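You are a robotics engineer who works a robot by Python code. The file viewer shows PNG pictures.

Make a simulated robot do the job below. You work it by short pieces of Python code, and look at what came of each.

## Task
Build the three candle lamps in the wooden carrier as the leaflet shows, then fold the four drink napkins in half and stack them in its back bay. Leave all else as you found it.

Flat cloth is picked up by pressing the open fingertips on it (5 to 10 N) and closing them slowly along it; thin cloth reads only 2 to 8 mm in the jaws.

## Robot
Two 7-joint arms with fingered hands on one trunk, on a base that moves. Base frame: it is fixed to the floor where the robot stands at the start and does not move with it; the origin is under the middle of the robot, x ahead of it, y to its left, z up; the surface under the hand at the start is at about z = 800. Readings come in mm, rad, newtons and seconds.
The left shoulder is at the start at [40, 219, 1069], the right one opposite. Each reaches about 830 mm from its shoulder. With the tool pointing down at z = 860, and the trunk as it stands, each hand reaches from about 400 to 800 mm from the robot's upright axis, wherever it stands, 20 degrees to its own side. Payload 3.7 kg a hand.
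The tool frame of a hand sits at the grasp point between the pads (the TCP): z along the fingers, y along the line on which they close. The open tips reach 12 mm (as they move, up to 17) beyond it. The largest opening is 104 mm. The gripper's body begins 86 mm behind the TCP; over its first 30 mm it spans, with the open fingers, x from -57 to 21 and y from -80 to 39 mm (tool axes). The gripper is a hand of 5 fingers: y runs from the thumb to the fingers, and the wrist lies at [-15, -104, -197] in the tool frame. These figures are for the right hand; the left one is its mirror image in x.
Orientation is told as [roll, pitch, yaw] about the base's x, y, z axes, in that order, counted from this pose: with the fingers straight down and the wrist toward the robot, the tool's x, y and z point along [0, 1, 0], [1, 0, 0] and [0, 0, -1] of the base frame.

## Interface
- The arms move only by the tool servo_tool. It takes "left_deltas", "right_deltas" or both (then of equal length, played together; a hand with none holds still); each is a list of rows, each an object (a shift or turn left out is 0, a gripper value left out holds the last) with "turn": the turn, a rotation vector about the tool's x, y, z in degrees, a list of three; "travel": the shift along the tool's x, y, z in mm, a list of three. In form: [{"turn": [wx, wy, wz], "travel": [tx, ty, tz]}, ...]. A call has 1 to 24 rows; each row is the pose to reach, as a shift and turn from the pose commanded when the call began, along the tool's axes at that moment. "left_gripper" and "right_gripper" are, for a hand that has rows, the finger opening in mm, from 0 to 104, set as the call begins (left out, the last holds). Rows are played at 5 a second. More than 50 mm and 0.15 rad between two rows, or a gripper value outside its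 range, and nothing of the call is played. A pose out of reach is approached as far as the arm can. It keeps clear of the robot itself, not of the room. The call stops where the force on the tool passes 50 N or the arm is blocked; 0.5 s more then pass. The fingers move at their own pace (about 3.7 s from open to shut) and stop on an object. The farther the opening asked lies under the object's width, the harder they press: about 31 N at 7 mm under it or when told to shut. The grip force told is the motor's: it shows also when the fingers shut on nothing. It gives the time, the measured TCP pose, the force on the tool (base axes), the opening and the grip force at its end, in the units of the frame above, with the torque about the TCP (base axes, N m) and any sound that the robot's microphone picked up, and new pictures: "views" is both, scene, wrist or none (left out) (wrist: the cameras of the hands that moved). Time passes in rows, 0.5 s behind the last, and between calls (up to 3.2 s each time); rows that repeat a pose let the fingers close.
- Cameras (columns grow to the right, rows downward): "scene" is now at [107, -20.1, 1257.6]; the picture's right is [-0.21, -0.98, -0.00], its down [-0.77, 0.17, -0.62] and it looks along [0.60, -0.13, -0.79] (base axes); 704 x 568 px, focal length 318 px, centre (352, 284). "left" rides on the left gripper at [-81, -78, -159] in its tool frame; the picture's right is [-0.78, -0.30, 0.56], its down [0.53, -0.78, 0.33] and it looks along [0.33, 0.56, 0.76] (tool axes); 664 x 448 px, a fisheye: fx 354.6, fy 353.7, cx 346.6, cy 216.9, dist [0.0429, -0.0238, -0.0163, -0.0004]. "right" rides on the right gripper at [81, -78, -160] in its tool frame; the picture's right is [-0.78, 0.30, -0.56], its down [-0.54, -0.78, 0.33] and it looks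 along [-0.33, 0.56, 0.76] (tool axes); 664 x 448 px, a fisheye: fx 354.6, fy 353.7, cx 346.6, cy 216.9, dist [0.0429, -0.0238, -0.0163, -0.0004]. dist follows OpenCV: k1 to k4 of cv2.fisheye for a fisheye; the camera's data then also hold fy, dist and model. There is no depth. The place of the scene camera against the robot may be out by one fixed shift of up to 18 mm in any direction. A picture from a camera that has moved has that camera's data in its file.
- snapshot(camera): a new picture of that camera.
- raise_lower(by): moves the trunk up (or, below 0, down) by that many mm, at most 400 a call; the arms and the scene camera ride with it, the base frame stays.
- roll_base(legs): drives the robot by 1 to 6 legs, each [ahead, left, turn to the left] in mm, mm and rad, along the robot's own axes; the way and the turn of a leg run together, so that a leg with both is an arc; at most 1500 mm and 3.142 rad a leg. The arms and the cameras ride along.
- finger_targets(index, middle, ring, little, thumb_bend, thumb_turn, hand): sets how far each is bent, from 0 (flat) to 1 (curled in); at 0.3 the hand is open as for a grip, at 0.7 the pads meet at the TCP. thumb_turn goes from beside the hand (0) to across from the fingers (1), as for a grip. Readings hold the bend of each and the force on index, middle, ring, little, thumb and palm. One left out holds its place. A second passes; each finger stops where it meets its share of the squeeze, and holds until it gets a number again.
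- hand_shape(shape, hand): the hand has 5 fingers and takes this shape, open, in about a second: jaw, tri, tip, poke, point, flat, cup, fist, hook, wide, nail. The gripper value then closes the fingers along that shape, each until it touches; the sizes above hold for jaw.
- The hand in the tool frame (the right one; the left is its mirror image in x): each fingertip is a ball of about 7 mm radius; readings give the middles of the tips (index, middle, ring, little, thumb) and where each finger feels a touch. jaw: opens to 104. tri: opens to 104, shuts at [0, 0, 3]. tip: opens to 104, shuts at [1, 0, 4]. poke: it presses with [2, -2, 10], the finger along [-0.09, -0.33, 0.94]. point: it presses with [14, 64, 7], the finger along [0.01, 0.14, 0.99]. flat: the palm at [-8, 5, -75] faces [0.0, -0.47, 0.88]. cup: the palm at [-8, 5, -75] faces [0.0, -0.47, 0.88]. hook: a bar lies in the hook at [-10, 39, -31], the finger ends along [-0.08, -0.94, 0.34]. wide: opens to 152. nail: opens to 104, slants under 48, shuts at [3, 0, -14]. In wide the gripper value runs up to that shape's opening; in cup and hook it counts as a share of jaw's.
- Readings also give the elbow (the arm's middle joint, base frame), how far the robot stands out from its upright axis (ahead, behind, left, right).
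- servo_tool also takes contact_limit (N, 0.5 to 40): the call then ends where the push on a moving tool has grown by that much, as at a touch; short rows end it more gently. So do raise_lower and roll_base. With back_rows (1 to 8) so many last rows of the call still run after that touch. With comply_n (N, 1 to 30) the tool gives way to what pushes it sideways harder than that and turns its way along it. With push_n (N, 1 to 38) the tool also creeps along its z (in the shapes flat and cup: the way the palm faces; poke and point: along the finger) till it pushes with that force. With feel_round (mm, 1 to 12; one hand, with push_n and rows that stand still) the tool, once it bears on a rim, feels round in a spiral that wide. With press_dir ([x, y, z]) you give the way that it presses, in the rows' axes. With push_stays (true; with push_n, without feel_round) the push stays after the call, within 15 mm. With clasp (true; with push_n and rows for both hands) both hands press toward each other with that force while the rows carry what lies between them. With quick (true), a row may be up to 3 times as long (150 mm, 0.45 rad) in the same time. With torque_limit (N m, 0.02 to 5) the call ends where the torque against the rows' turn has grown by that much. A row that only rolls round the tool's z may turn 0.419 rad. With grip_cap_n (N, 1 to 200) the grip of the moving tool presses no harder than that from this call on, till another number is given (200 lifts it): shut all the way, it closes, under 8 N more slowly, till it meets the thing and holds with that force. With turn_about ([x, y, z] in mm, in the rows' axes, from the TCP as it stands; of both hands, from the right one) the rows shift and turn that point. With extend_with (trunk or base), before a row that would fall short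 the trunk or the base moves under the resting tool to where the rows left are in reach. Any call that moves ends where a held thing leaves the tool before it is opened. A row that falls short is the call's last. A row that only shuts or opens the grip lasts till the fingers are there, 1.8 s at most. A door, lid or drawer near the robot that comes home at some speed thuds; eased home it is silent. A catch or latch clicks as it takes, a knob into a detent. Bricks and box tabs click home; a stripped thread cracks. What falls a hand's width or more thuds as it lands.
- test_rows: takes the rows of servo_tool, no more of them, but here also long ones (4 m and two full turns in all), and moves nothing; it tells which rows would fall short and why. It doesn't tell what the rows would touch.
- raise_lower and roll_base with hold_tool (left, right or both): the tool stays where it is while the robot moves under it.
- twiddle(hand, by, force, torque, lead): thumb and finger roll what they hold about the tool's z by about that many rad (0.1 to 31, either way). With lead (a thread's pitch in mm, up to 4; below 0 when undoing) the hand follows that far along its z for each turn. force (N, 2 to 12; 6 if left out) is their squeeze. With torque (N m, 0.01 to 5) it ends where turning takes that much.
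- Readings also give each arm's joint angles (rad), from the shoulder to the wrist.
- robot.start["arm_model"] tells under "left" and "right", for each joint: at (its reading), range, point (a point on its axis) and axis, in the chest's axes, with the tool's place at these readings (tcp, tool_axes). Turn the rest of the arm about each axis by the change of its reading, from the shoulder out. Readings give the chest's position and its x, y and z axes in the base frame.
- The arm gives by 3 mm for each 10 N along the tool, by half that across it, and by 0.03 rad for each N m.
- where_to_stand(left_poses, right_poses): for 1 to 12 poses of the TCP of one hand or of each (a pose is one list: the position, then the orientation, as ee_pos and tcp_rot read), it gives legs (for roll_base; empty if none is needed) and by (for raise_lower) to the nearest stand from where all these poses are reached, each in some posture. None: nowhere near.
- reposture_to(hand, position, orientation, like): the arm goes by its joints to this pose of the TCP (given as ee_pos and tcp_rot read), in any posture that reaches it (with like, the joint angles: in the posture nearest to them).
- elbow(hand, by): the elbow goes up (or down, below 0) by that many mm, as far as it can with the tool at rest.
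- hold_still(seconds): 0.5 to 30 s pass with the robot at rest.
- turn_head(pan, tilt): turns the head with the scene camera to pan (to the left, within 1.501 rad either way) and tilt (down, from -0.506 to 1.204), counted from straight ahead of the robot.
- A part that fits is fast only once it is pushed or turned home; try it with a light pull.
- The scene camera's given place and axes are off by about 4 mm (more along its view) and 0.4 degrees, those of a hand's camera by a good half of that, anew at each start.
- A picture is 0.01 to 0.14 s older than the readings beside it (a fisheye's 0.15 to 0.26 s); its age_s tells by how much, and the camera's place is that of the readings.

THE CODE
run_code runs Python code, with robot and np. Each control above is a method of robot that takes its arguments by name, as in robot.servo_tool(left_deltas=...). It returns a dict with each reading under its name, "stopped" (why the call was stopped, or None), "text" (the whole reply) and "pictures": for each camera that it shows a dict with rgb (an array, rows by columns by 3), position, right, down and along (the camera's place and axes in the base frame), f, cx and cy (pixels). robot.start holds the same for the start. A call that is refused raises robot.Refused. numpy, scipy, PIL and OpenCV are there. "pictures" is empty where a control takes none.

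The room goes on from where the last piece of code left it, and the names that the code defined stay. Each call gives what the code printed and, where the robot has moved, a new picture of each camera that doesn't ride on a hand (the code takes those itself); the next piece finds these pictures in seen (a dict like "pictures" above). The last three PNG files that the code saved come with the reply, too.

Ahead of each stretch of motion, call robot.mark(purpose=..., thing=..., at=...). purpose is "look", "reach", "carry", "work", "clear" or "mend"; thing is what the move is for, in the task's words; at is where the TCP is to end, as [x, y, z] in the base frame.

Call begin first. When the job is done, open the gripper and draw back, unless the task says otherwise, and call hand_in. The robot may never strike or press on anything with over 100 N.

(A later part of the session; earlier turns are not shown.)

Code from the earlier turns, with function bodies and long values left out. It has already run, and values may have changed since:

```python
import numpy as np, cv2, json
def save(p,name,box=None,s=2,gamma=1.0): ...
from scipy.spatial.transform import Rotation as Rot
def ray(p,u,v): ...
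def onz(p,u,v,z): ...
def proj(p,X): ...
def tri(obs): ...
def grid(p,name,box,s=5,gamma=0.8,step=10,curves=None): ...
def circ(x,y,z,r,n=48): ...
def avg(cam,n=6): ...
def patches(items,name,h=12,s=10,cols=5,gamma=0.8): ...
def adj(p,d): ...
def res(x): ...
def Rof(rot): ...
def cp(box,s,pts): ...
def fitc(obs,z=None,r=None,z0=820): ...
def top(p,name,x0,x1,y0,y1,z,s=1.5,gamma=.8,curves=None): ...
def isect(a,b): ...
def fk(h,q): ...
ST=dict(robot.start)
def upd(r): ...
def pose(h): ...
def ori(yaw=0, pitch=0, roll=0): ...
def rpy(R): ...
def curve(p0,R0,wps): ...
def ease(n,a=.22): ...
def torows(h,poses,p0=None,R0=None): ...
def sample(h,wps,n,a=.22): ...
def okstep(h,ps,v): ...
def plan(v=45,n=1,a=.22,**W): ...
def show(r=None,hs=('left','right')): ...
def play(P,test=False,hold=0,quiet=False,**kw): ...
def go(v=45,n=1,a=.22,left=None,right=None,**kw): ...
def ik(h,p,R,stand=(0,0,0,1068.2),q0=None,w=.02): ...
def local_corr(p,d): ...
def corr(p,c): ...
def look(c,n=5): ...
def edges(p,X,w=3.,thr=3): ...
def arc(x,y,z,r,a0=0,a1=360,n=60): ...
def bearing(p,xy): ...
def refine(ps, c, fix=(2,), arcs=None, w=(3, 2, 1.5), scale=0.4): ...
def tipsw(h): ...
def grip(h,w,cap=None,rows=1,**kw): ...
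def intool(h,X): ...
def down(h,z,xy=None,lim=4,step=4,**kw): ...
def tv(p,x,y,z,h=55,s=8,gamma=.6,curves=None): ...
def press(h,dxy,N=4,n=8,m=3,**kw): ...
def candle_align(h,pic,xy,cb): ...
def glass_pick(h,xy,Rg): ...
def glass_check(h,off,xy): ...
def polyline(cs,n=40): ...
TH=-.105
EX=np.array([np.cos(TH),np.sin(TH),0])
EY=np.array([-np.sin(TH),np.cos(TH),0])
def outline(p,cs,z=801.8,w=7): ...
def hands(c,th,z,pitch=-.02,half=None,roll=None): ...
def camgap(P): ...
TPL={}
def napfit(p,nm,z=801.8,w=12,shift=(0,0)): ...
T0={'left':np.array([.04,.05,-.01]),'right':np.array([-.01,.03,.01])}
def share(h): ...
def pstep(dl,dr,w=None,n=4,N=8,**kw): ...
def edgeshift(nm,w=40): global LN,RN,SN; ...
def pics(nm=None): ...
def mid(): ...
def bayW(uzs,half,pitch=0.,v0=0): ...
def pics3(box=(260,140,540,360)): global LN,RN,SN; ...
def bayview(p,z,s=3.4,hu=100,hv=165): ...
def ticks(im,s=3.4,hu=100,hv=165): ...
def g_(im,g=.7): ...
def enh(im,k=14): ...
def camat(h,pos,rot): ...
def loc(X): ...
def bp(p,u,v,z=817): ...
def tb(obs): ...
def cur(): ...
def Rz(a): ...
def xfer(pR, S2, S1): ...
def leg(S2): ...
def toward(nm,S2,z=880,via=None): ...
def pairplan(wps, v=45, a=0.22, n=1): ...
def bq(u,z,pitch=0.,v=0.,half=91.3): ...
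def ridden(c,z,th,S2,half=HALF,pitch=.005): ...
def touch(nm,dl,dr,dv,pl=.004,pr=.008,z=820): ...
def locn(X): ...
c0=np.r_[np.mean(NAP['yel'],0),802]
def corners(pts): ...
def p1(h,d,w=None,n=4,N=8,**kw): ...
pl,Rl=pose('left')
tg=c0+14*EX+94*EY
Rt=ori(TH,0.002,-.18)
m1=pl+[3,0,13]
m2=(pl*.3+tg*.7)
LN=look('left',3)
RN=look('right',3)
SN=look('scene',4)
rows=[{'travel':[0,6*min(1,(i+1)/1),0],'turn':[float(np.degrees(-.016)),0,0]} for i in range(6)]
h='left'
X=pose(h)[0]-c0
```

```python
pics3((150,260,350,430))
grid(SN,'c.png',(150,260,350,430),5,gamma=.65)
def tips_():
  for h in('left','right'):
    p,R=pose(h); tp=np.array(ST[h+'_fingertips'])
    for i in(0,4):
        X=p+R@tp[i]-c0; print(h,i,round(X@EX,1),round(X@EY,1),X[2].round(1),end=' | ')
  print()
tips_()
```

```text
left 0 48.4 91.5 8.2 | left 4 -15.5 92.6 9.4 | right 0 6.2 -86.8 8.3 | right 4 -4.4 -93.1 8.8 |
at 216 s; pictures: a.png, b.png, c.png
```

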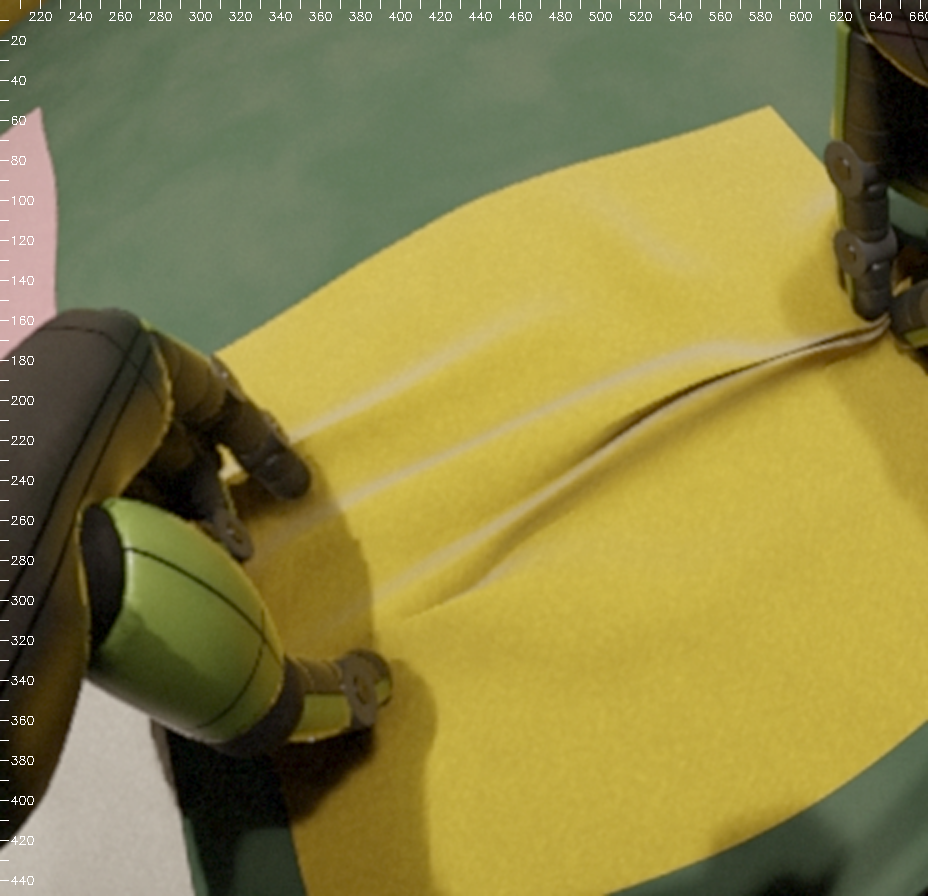

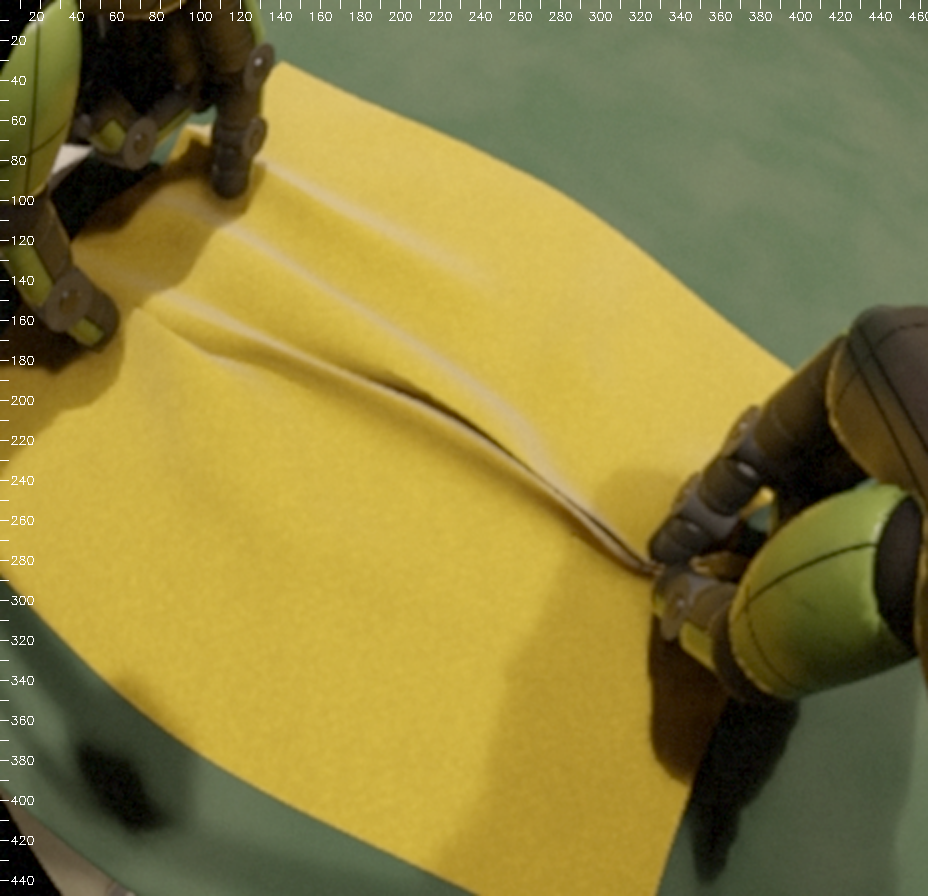

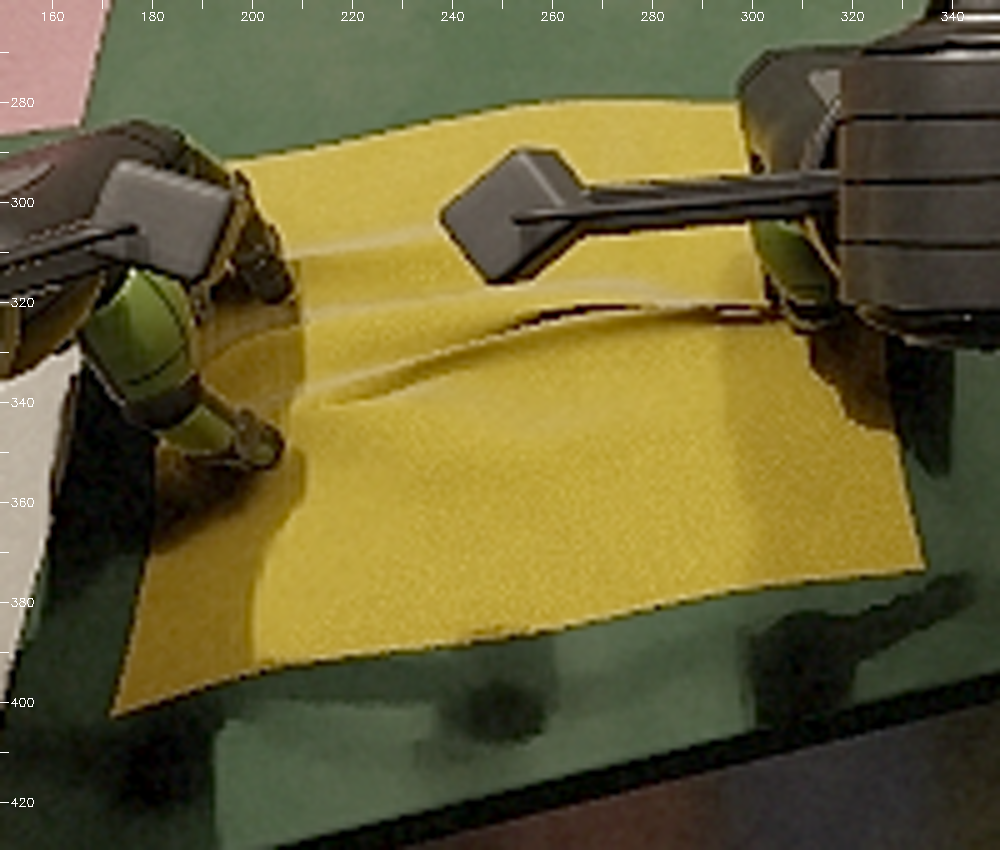

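```python
p,R=pose('left'); ps=[]
for i,u in enumerate(ease(7,.25)):
    ps.append((p-30*u*EX+np.r_[0,0,1.6]*min(1,(i+1)/1),Rot.from_rotvec(-.05*min(1,(i+1)/1)*EY).as_matrix()@R))
robot.mark(purpose='mend',thing='drink napkin',at=[float(x) for x in ps[-1][0]])
r=play({'left':ps},push_n=6)
pics3((150,260,350,430)); grid(SN,'c.png',(150,260,350,430),5,gamma=.65); tips_()
```

```text
stopped: None t 217.6 
left [310.6, 153.4, 815.5] [-0.178, -0.054, -0.103] F [5.5, -0.8, 8.9] w 48.4 gf 0.0 ff [0.0, 0.1, 0.0, 0.0, 2.5, 0.0] elb [130.9, 494.0, 1051.0] q [1.206, 1.122, -1.62, 2.374, 0.492, -1.138, 1.55]
left 0 21.6 91.4 11.0 | left 4 -38.6 91.0 9.3 | right 0 6.2 -86.6 9.1 | right 4 -4.3 -93.0 8.8 |
at 218 s; pictures: scene, a.png, b.png, c.png
```

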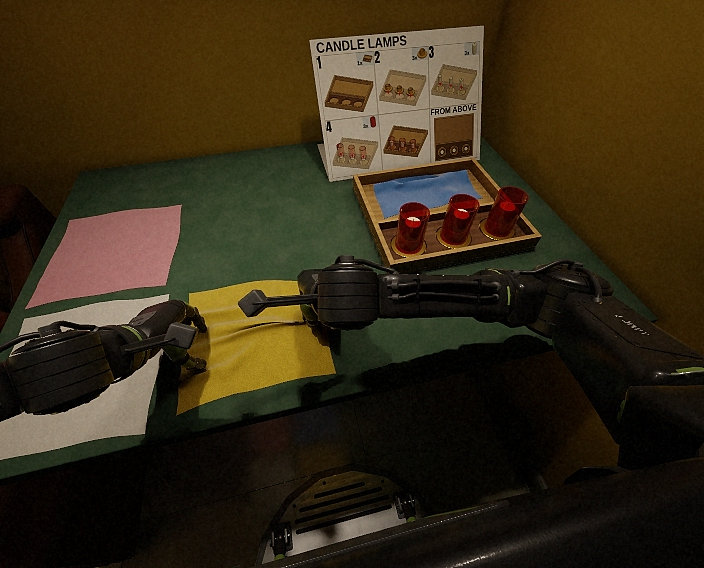

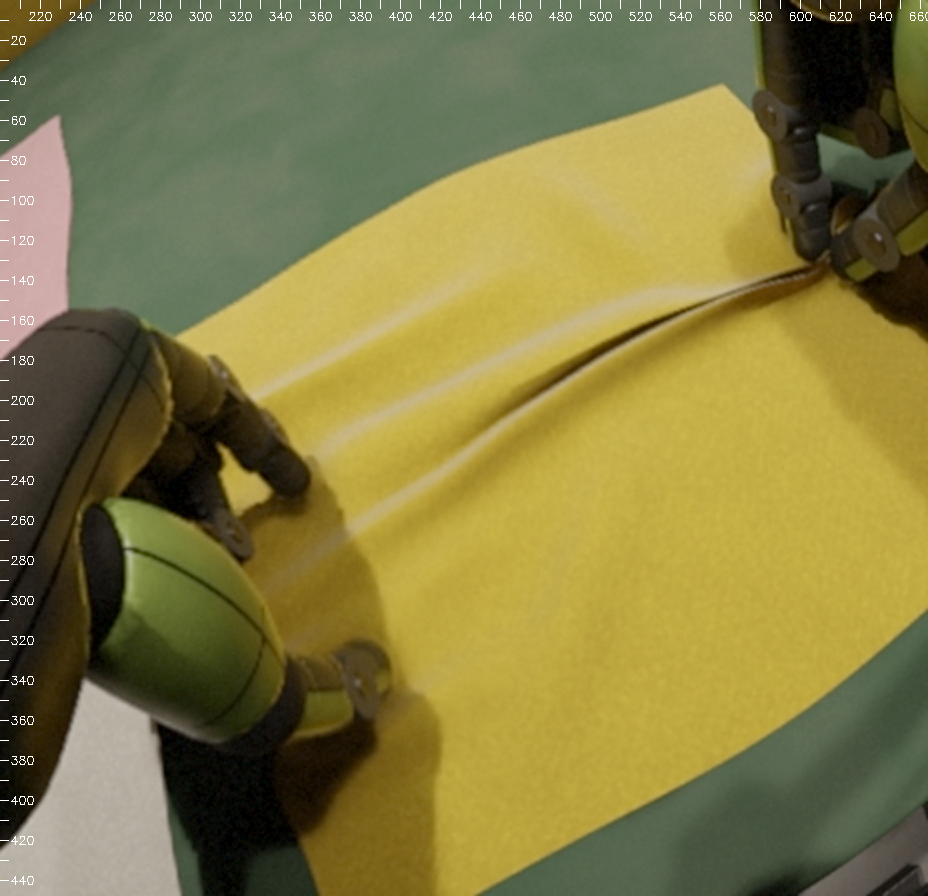

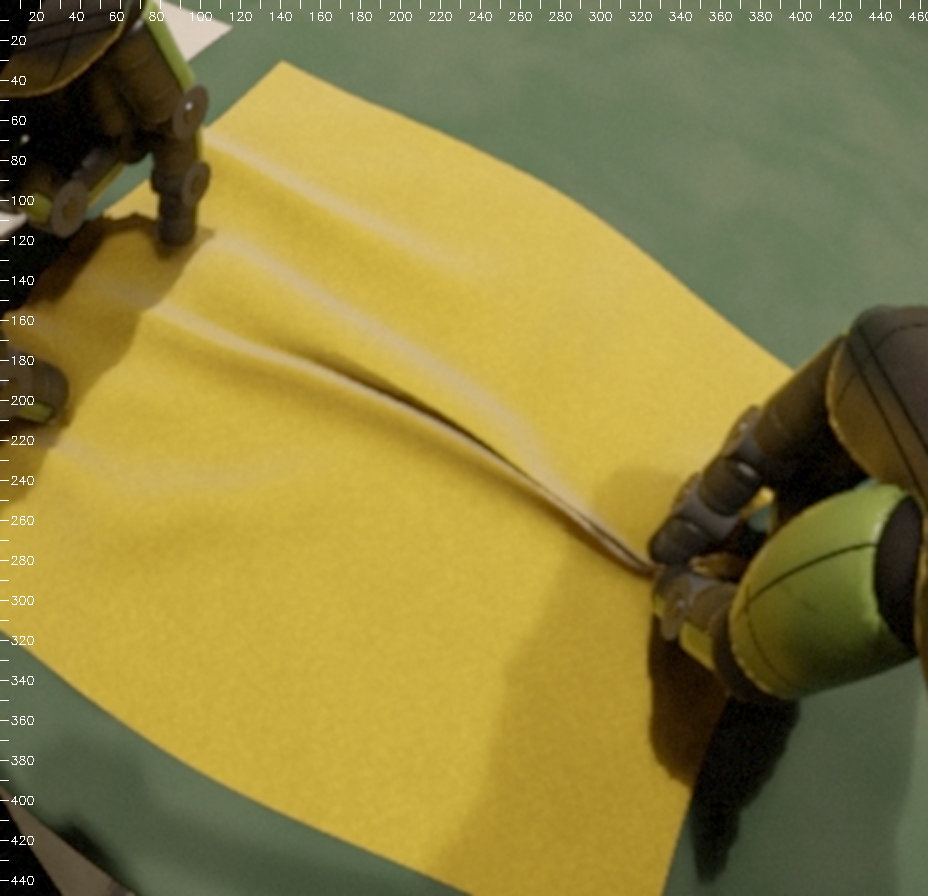

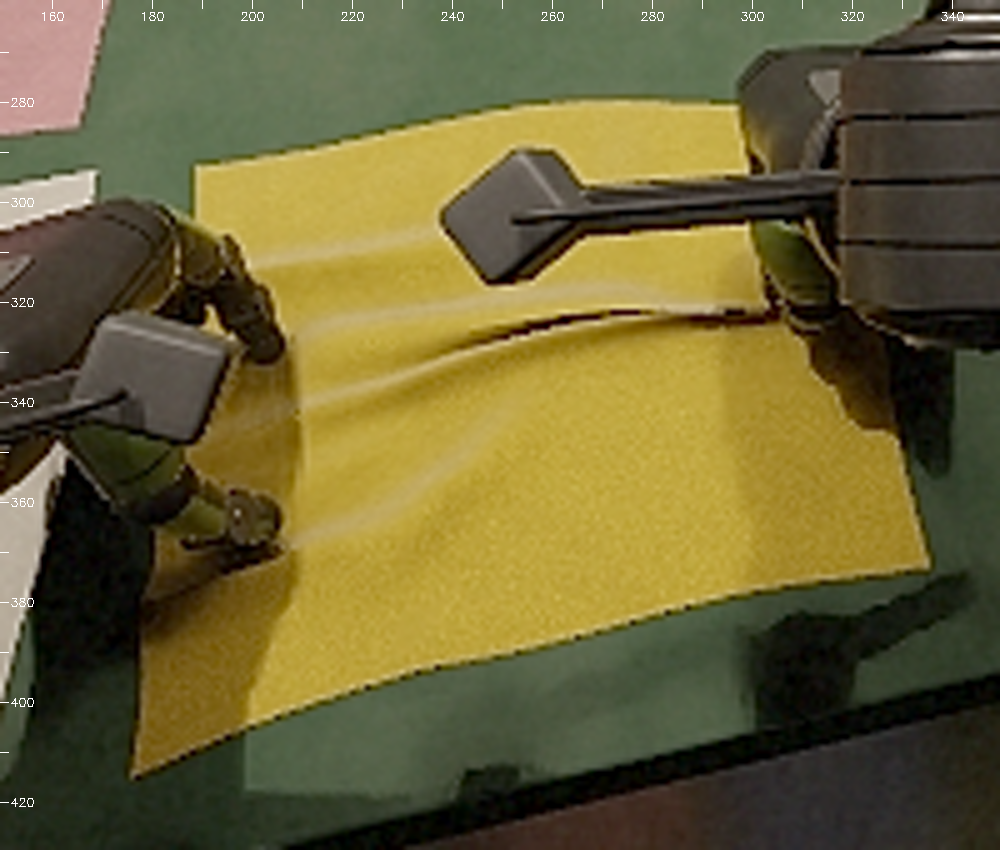

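```python
corners([('NL-S',SN,175.5,415.5),('FL-S',SN,188.5,292.5),('FL-R',RN,140,31)])
pl,Rl=pose('left'); off=np.array([3,0,3.5])
tg=c0+7*EX+93*EY; tg[2]=821.5
robot.mark(purpose='mend',thing='drink napkin',at=[float(tg[0]),float(tg[1]),815.])
r=go(v=10,left=[(pl+[2,0,9]+off,ori(TH,-.05,-.18)),(tg+[0,0,3]+off,ori(TH,-.005,-.18)),(tg+off,ori(TH,0,-.18))],left_gripper=34)
T0['left']=np.array(ST['left_wrist_torque']); print(ST['left_fingertips'])
pics3((150,260,350,430)); grid(SN,'c.png',(150,260,350,430),5,gamma=.65); tips_()
```

```text
NL-S -116.5 120.8 | FL-S 114.7 123.3 | FL-R 114.8 124.6 | 
stopped: None t 219.8 
left [326.6, 153.0, 820.4] [-0.182, 0.005, -0.103] F [0.3, 0.1, 0.4] w 31.9 gf 0.0 ff [0.1, 0.0, 0.1, 0.0, 0.0, 0.0] elb [140.0, 489.0, 1057.1] q [1.253, 1.096, -1.59, 2.297, 0.653, -1.121, 1.466]
[[0.0, 24.2, 3.7], [7.8, -4.5, -46.8], [25.8, -6.9, -55.0], [37.3, -7.9, -60.7], [0.3, -24.6, 2.9]]
left 0 30.7 93.3 14.6 | left 4 -18.1 93.7 15.6 | right 0 6.2 -86.6 9.1 | right 4 -4.3 -93.1 8.8 |
at 220 s; pictures: scene, a.png, b.png, c.png
```

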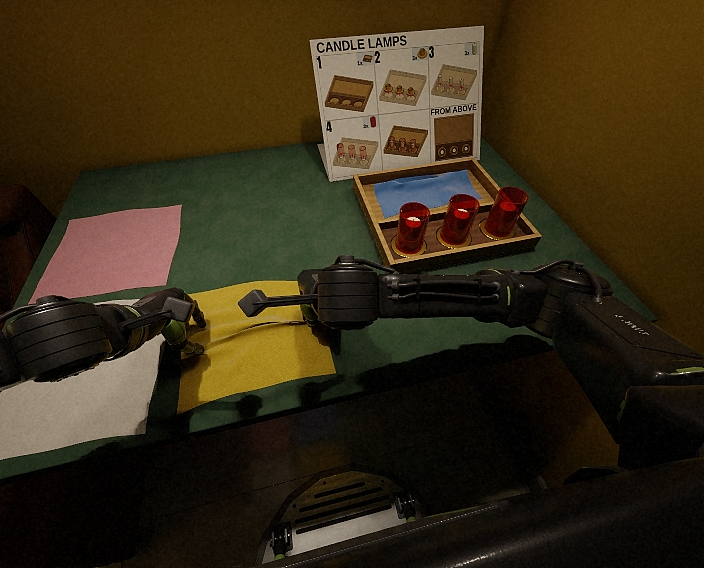

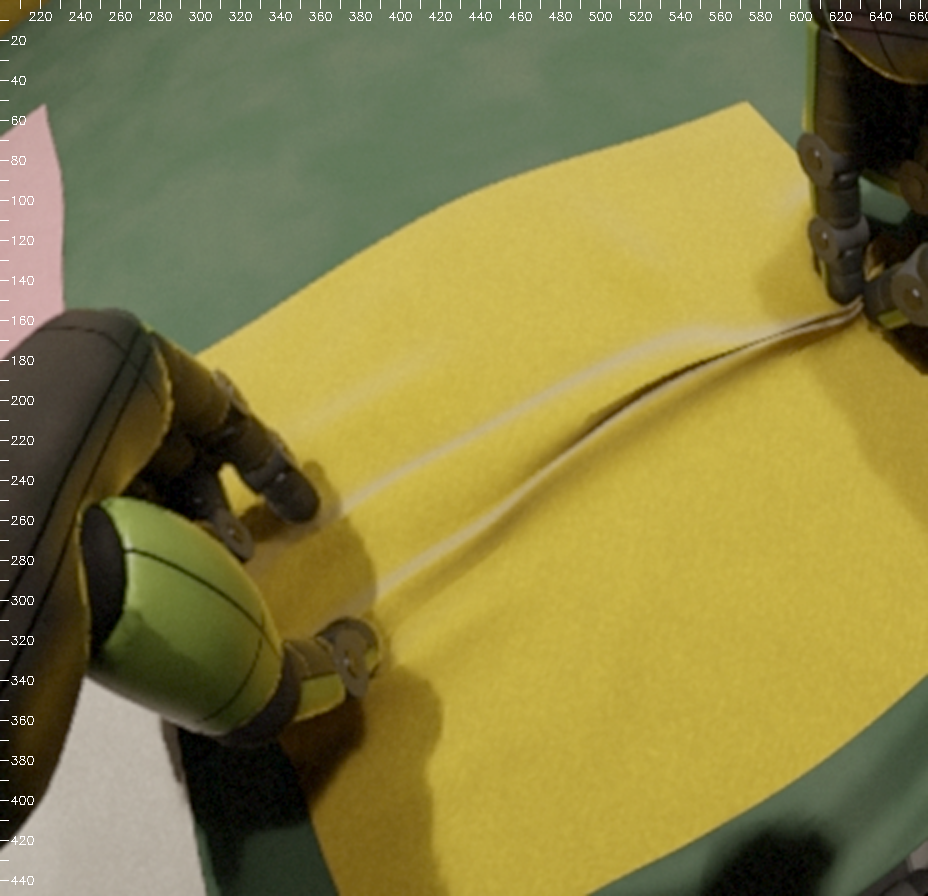

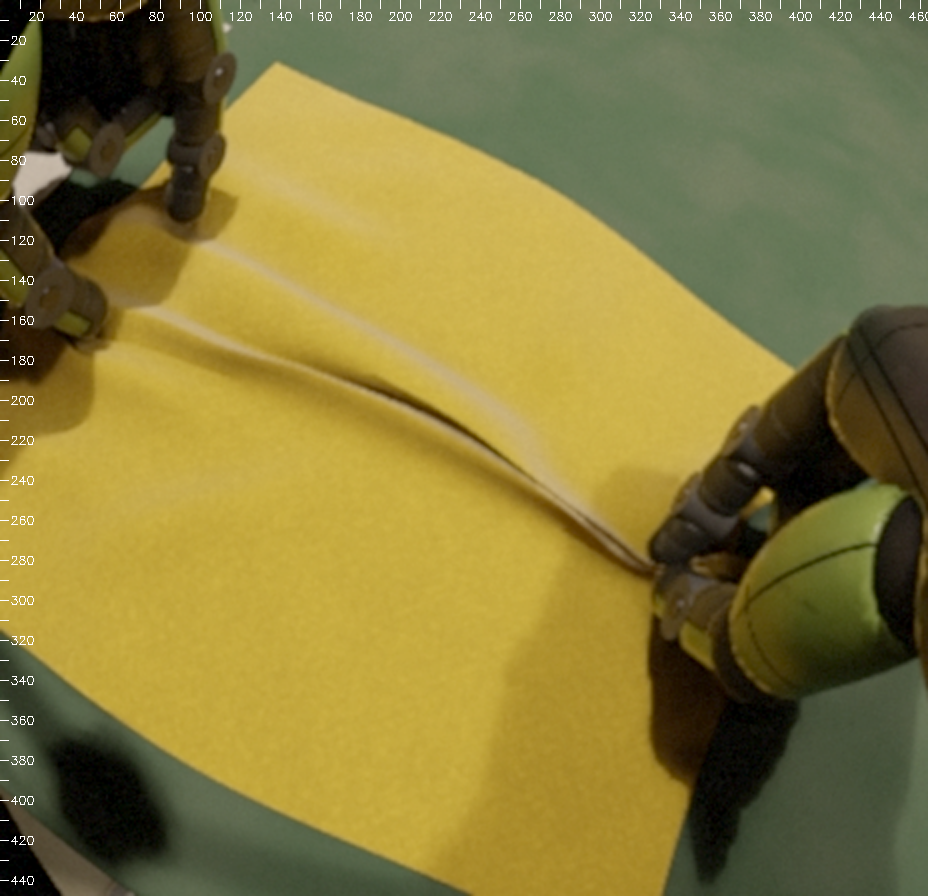

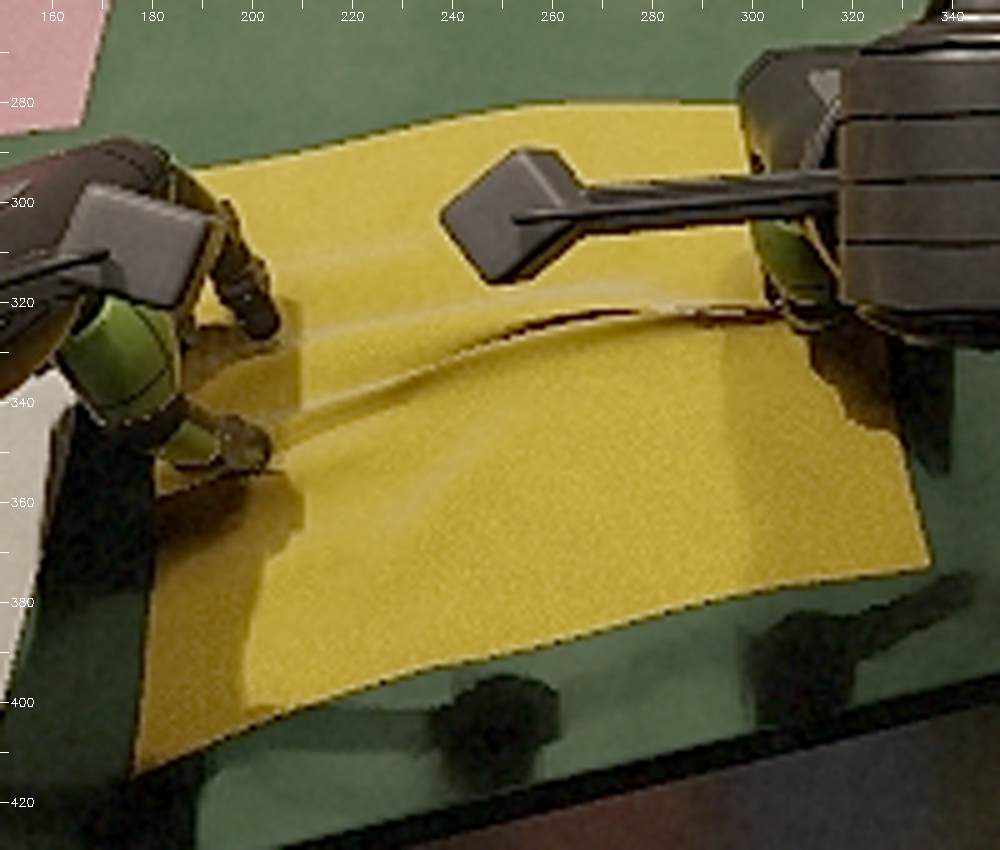

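```python
robot.mark(purpose='work',thing='drink napkin',at=[326.,153.,814.])
r=p1('left',0,n=6,N=8)
LN=look('left',3); RN=look('right',3); pics()
```

```text
t 221.4 None
  left [327.2, 150.3, 814.2] [-0.183, -0.004, -0.103] F [0.2, 0.1, 7.1] T [0.02, -0.12, -0.01] w 34.8 share [0.02 0.2 ] tips [0.0, 24.2, 3.7] [0.1, -24.9, 1.6] 2.5 0.0
at 222 s; pictures: scene, a.png, b.png
```

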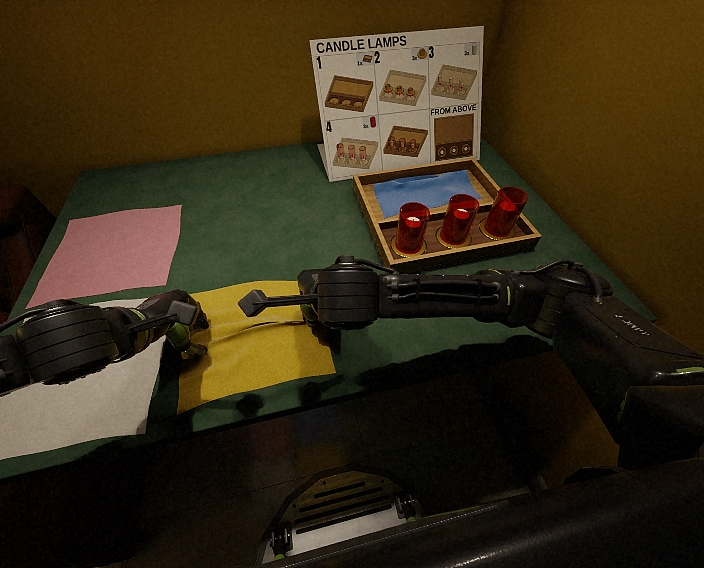

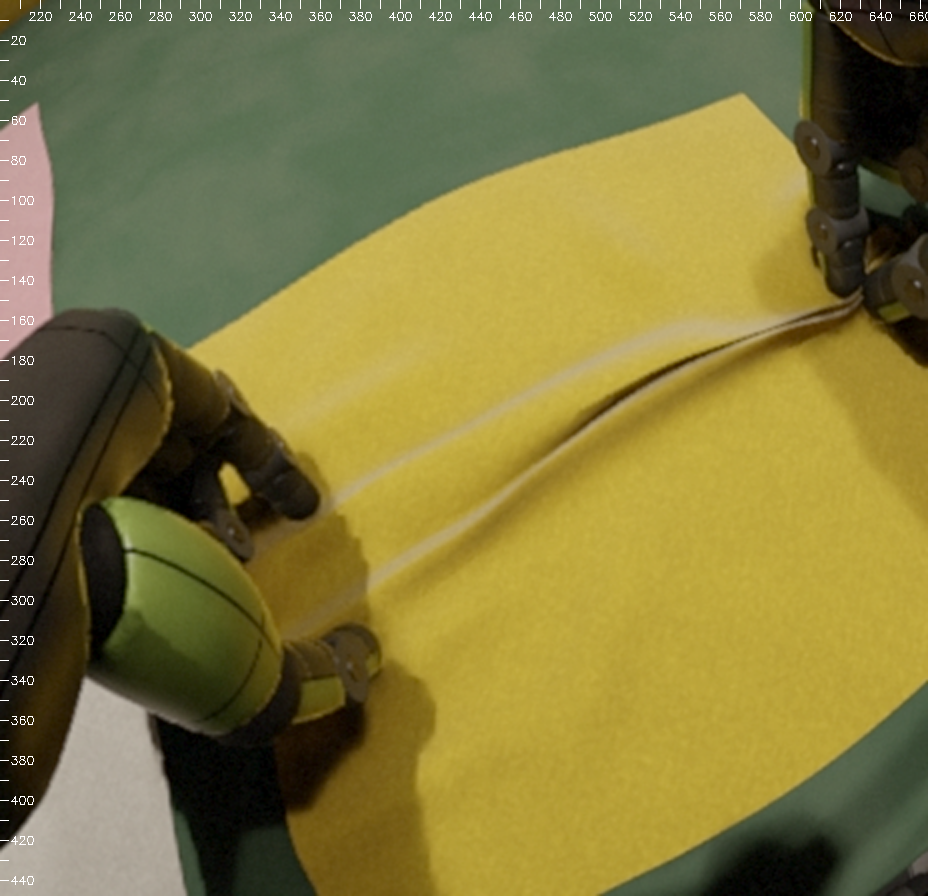

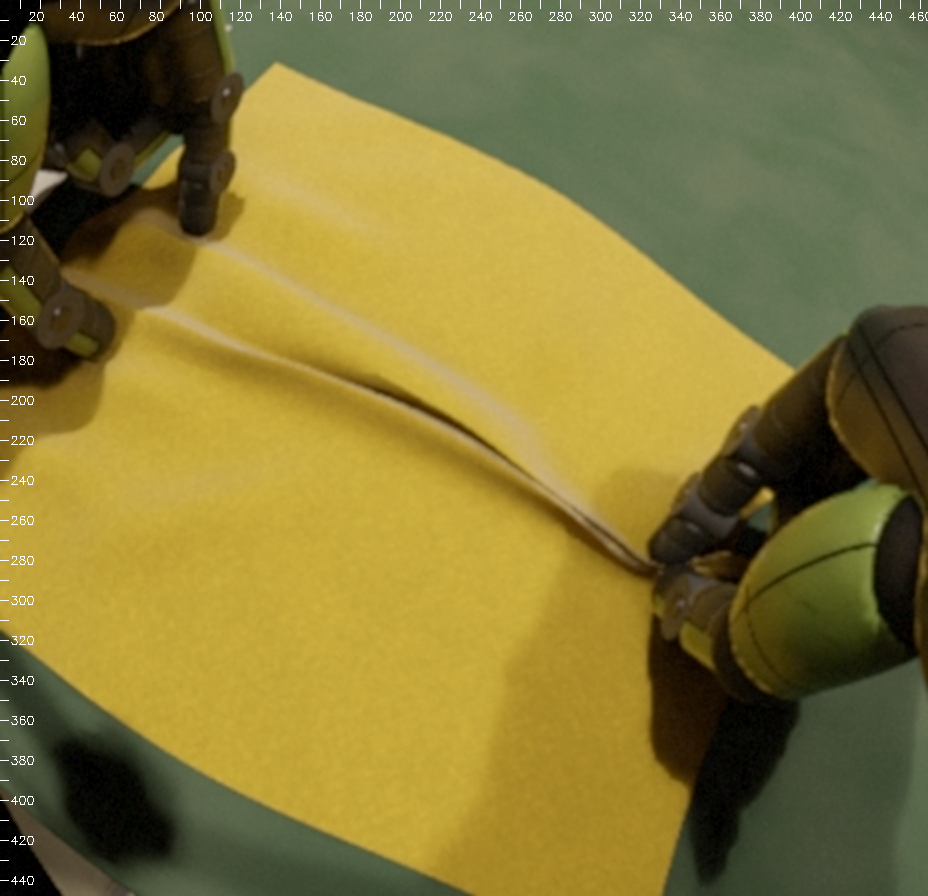

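```python
r=p1('left',-.016,n=3,N=9)
```

```text
t 222.7 None
  left [327.0, 150.3, 814.6] [-0.185, -0.012, -0.105] F [0.5, 0.9, 9.7] T [0.12, 0.33, -0.04] w 34.1 share [1.12 0.4 ] tips [0.0, 24.2, 3.7] [0.0, -24.7, 3.7] 0.0 3.2
at 223 s; pictures: scene
```

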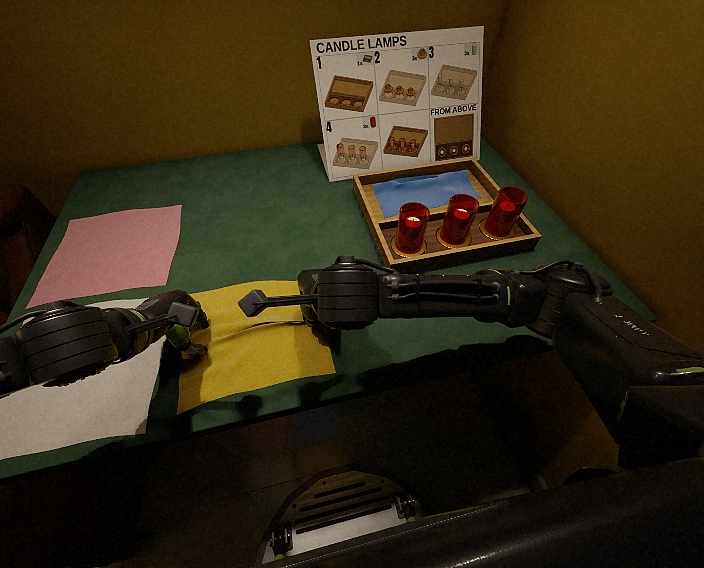

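```python
r=p1('left',.007,n=2,N=9)
s=share('left')[0]
if .45<s<.85:
    r=p1('left',0,w=0,n=9,N=8)
    pics3((150,260,350,430)); grid(SN,'c.png',(150,260,350,430),5,gamma=.65); tips_()
```

```text
t 223.6 None
  left [327.3, 150.5, 814.4] [-0.177, -0.003, -0.105] F [0.9, 1.0, 8.8] T [0.09, 0.26, -0.05] w 33.9 share [1.02 0.8 ] tips [0.0, 24.2, 3.7] [-0.5, -24.6, 3.3] 0.1 2.5
at 224 s; pictures: scene
```

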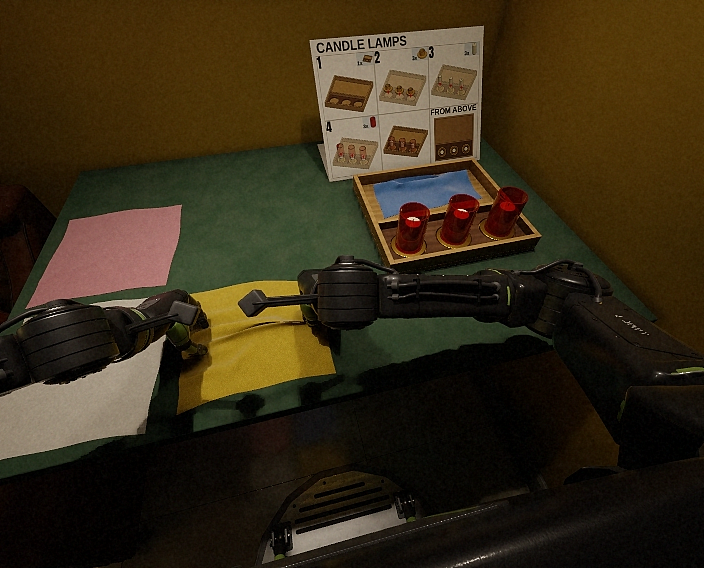

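```python
for k in range(3):
    r=p1('left',.005,n=2,N=9)
    s=share('left')[0]
    if s<.85: break
if .35<s<.85:
    r=p1('left',0,w=0,n=9,N=8)
    pics3((150,260,350,430)); grid(SN,'c.png',(150,260,350,430),5,gamma=.65); tips_()
```

```text
t 224.3 None
  left [327.6, 150.5, 814.2] [-0.177, -0.005, -0.105] F [1.2, 0.4, 7.6] T [0.06, 0.15, -0.04] w 34.5 share [0.81 1.2 ] tips [0.0, 24.2, 3.7] [-0.5, -24.6, 3.3] 0.2 1.6
t 228.2 None
  left [326.6, 150.2, 812.9] [-0.18, -0.002, -0.105] F [0.3, -0.1, 6.3] T [0.05, 0.06, 0.01] w 8.4 share [0.67 0.3 ] tips [-2.0, 7.3, 2.3] [-1.3, -7.8, 0.9] 0.0 0.1
left 0 14.1 88.8 9.0 | left 4 -1.0 89.7 10.2 | right 0 6.1 -86.3 8.1 | right 4 -4.4 -93.1 8.8 |
at 228 s; pictures: scene, a.png, b.png, c.png
```

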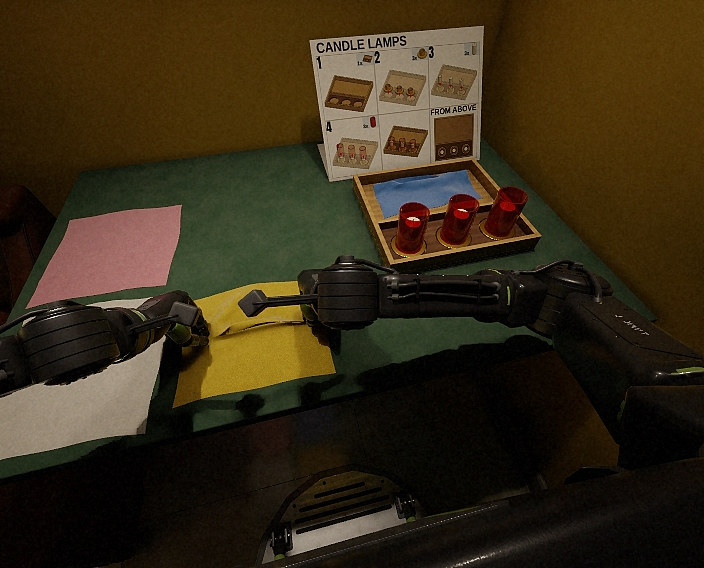

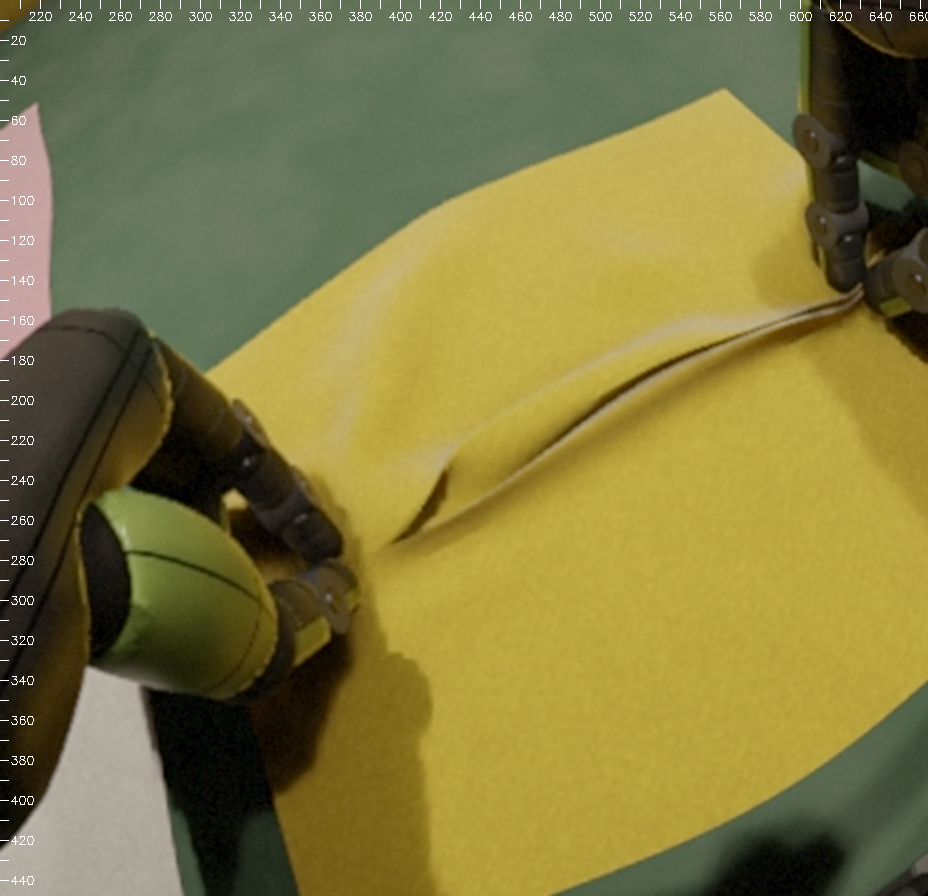

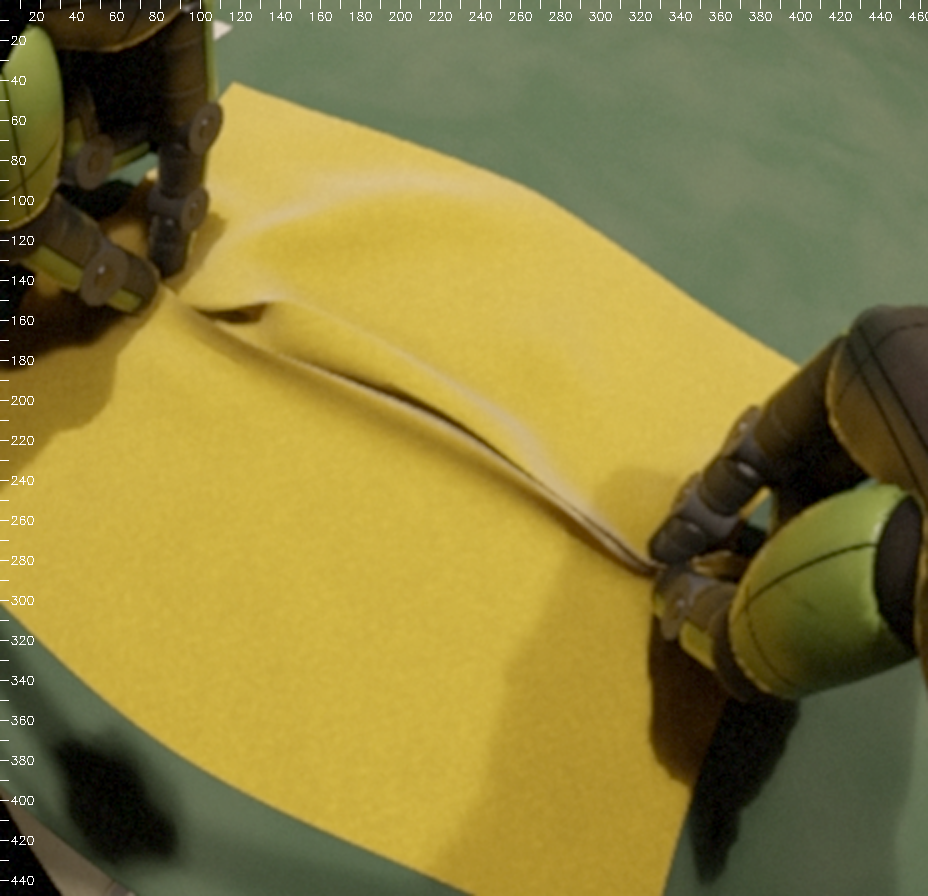

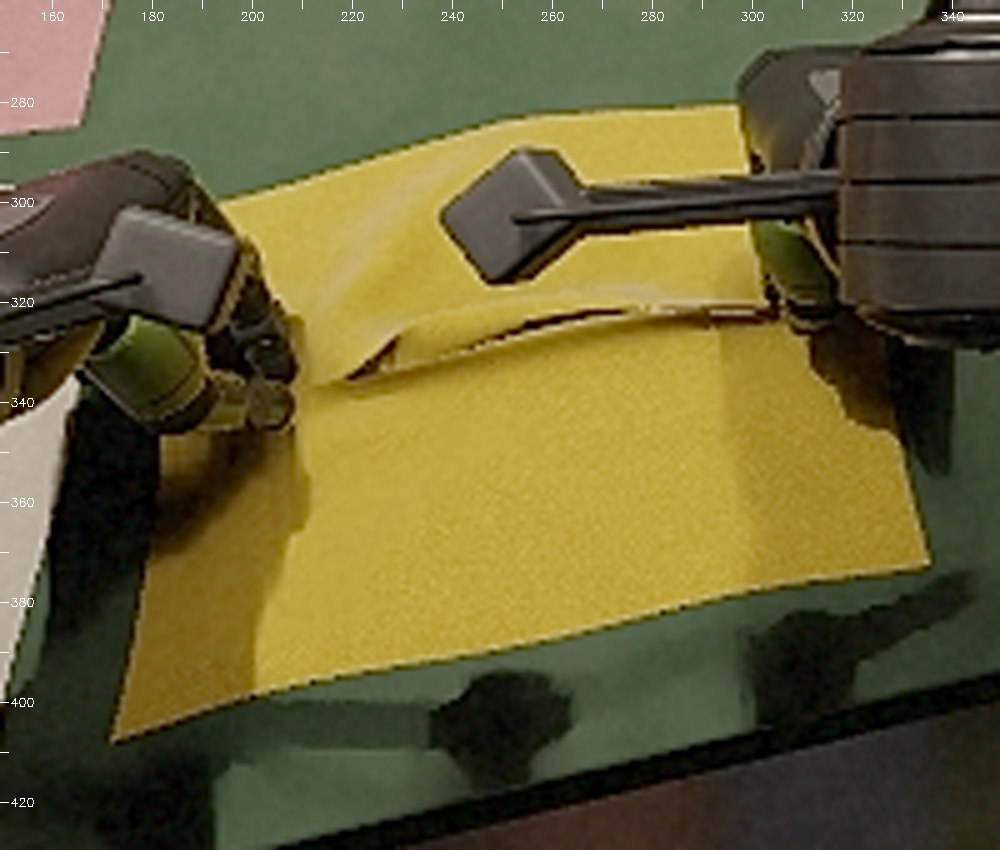

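```python
show()
LN=look('left',6); RN=look('right',6)
grid(LN,'a.png',(320,210,460,340),7,gamma=.55); grid(RN,'b.png',(30,90,170,200),7,gamma=.55)
corners([('NL-S',SN,171.5,408.5),('FL-R',RN,116.5,41),('FR-L',LN,561.5,44)])
```

```text
left [326.6, 150.2, 812.9] [-0.18, -0.002, -0.105] F [0.3, -0.1, 6.3] w 8.4 gf 15.5 ff [0.0, 0.1, 0.0, 0.0, 0.1, 0.0] elb [141.9, 487.1, 1050.9] q [1.225, 1.082, -1.592, 2.288, 0.613, -1.119, 1.48]
right [304.2, -29.5, 812.7] [0.187, -0.002, -0.108] F [-0.3, 2.6, 6.5] w 6.2 gf 14.9 ff [0.0, 0.0, 0.0, 0.0, 0.1, 0.1] elb [135.1, -351.1, 939.3] q [0.939, 0.463, -1.299, 2.138, 0.429, -1.602, 1.499]
NL-S -105.1 128.0 | FL-R 94.6 131.8 | FR-L 100.9 -115.1 |
at 228 s; pictures: a.png, b.png
```

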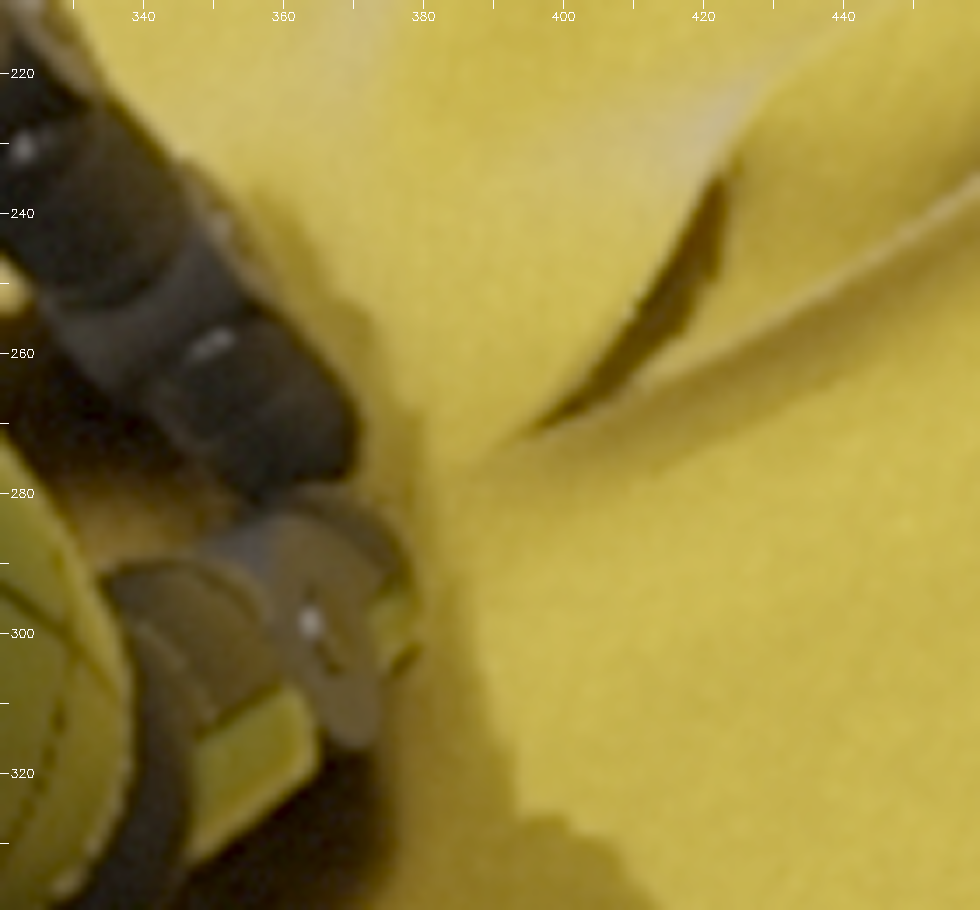

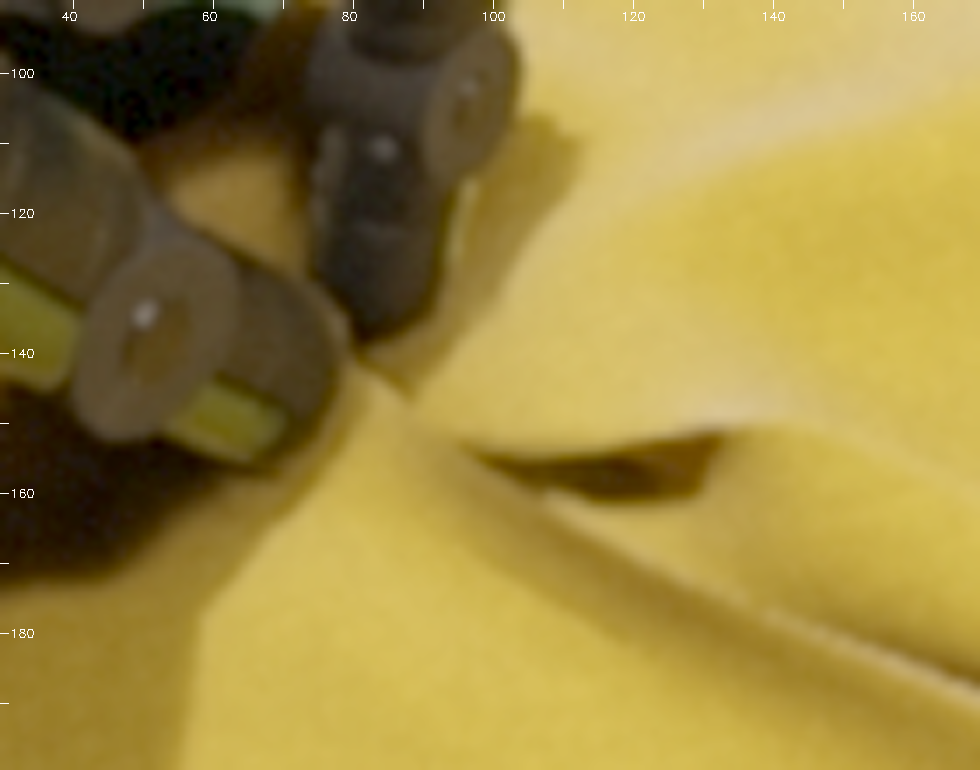

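```python
pl,Rl=pose('left'); pr,Rr=pose('right')
robot.mark(purpose='carry',thing='drink napkin',at=[float(pl[0]),float(pl[1]),838.])
r=go(v=9,left=[(pl+[0,0,27],Rl)],right=[(pr+[0,0,27],Rr)])
pics3((150,260,350,430)); grid(SN,'c.png',(150,260,350,430),5,gamma=.65); tips_()
```

```text
stopped: None t 229.5 
left [326.9, 150.7, 836.0] [-0.176, 0.002, -0.103] F [0.1, -0.2, 0.4] w 6.4 gf 7.0 ff [0.0, 0.0, 0.0, 0.1, 0.0, 0.0] elb [141.1, 488.8, 1060.1] q [1.274, 1.096, -1.555, 2.316, 0.695, -1.161, 1.45]
right [304.7, -31.3, 836.2] [0.183, 0.002, -0.108] F [-0.1, 0.3, -0.2] w 4.8 gf 7.2 ff [0.0, 0.0, 0.0, 0.0, 0.0, 0.0] elb [142.9, -349.2, 948.0] q [0.976, 0.452, -1.255, 2.166, 0.487, -1.662, 1.489]
left 0 14.2 90.2 31.0 | left 4 1.4 91.2 32.1 | right 0 6.6 -89.3 32.5 | right 4 -4.6 -95.1 32.8 |
at 231 s; pictures: scene, a.png, b.png, c.png
```

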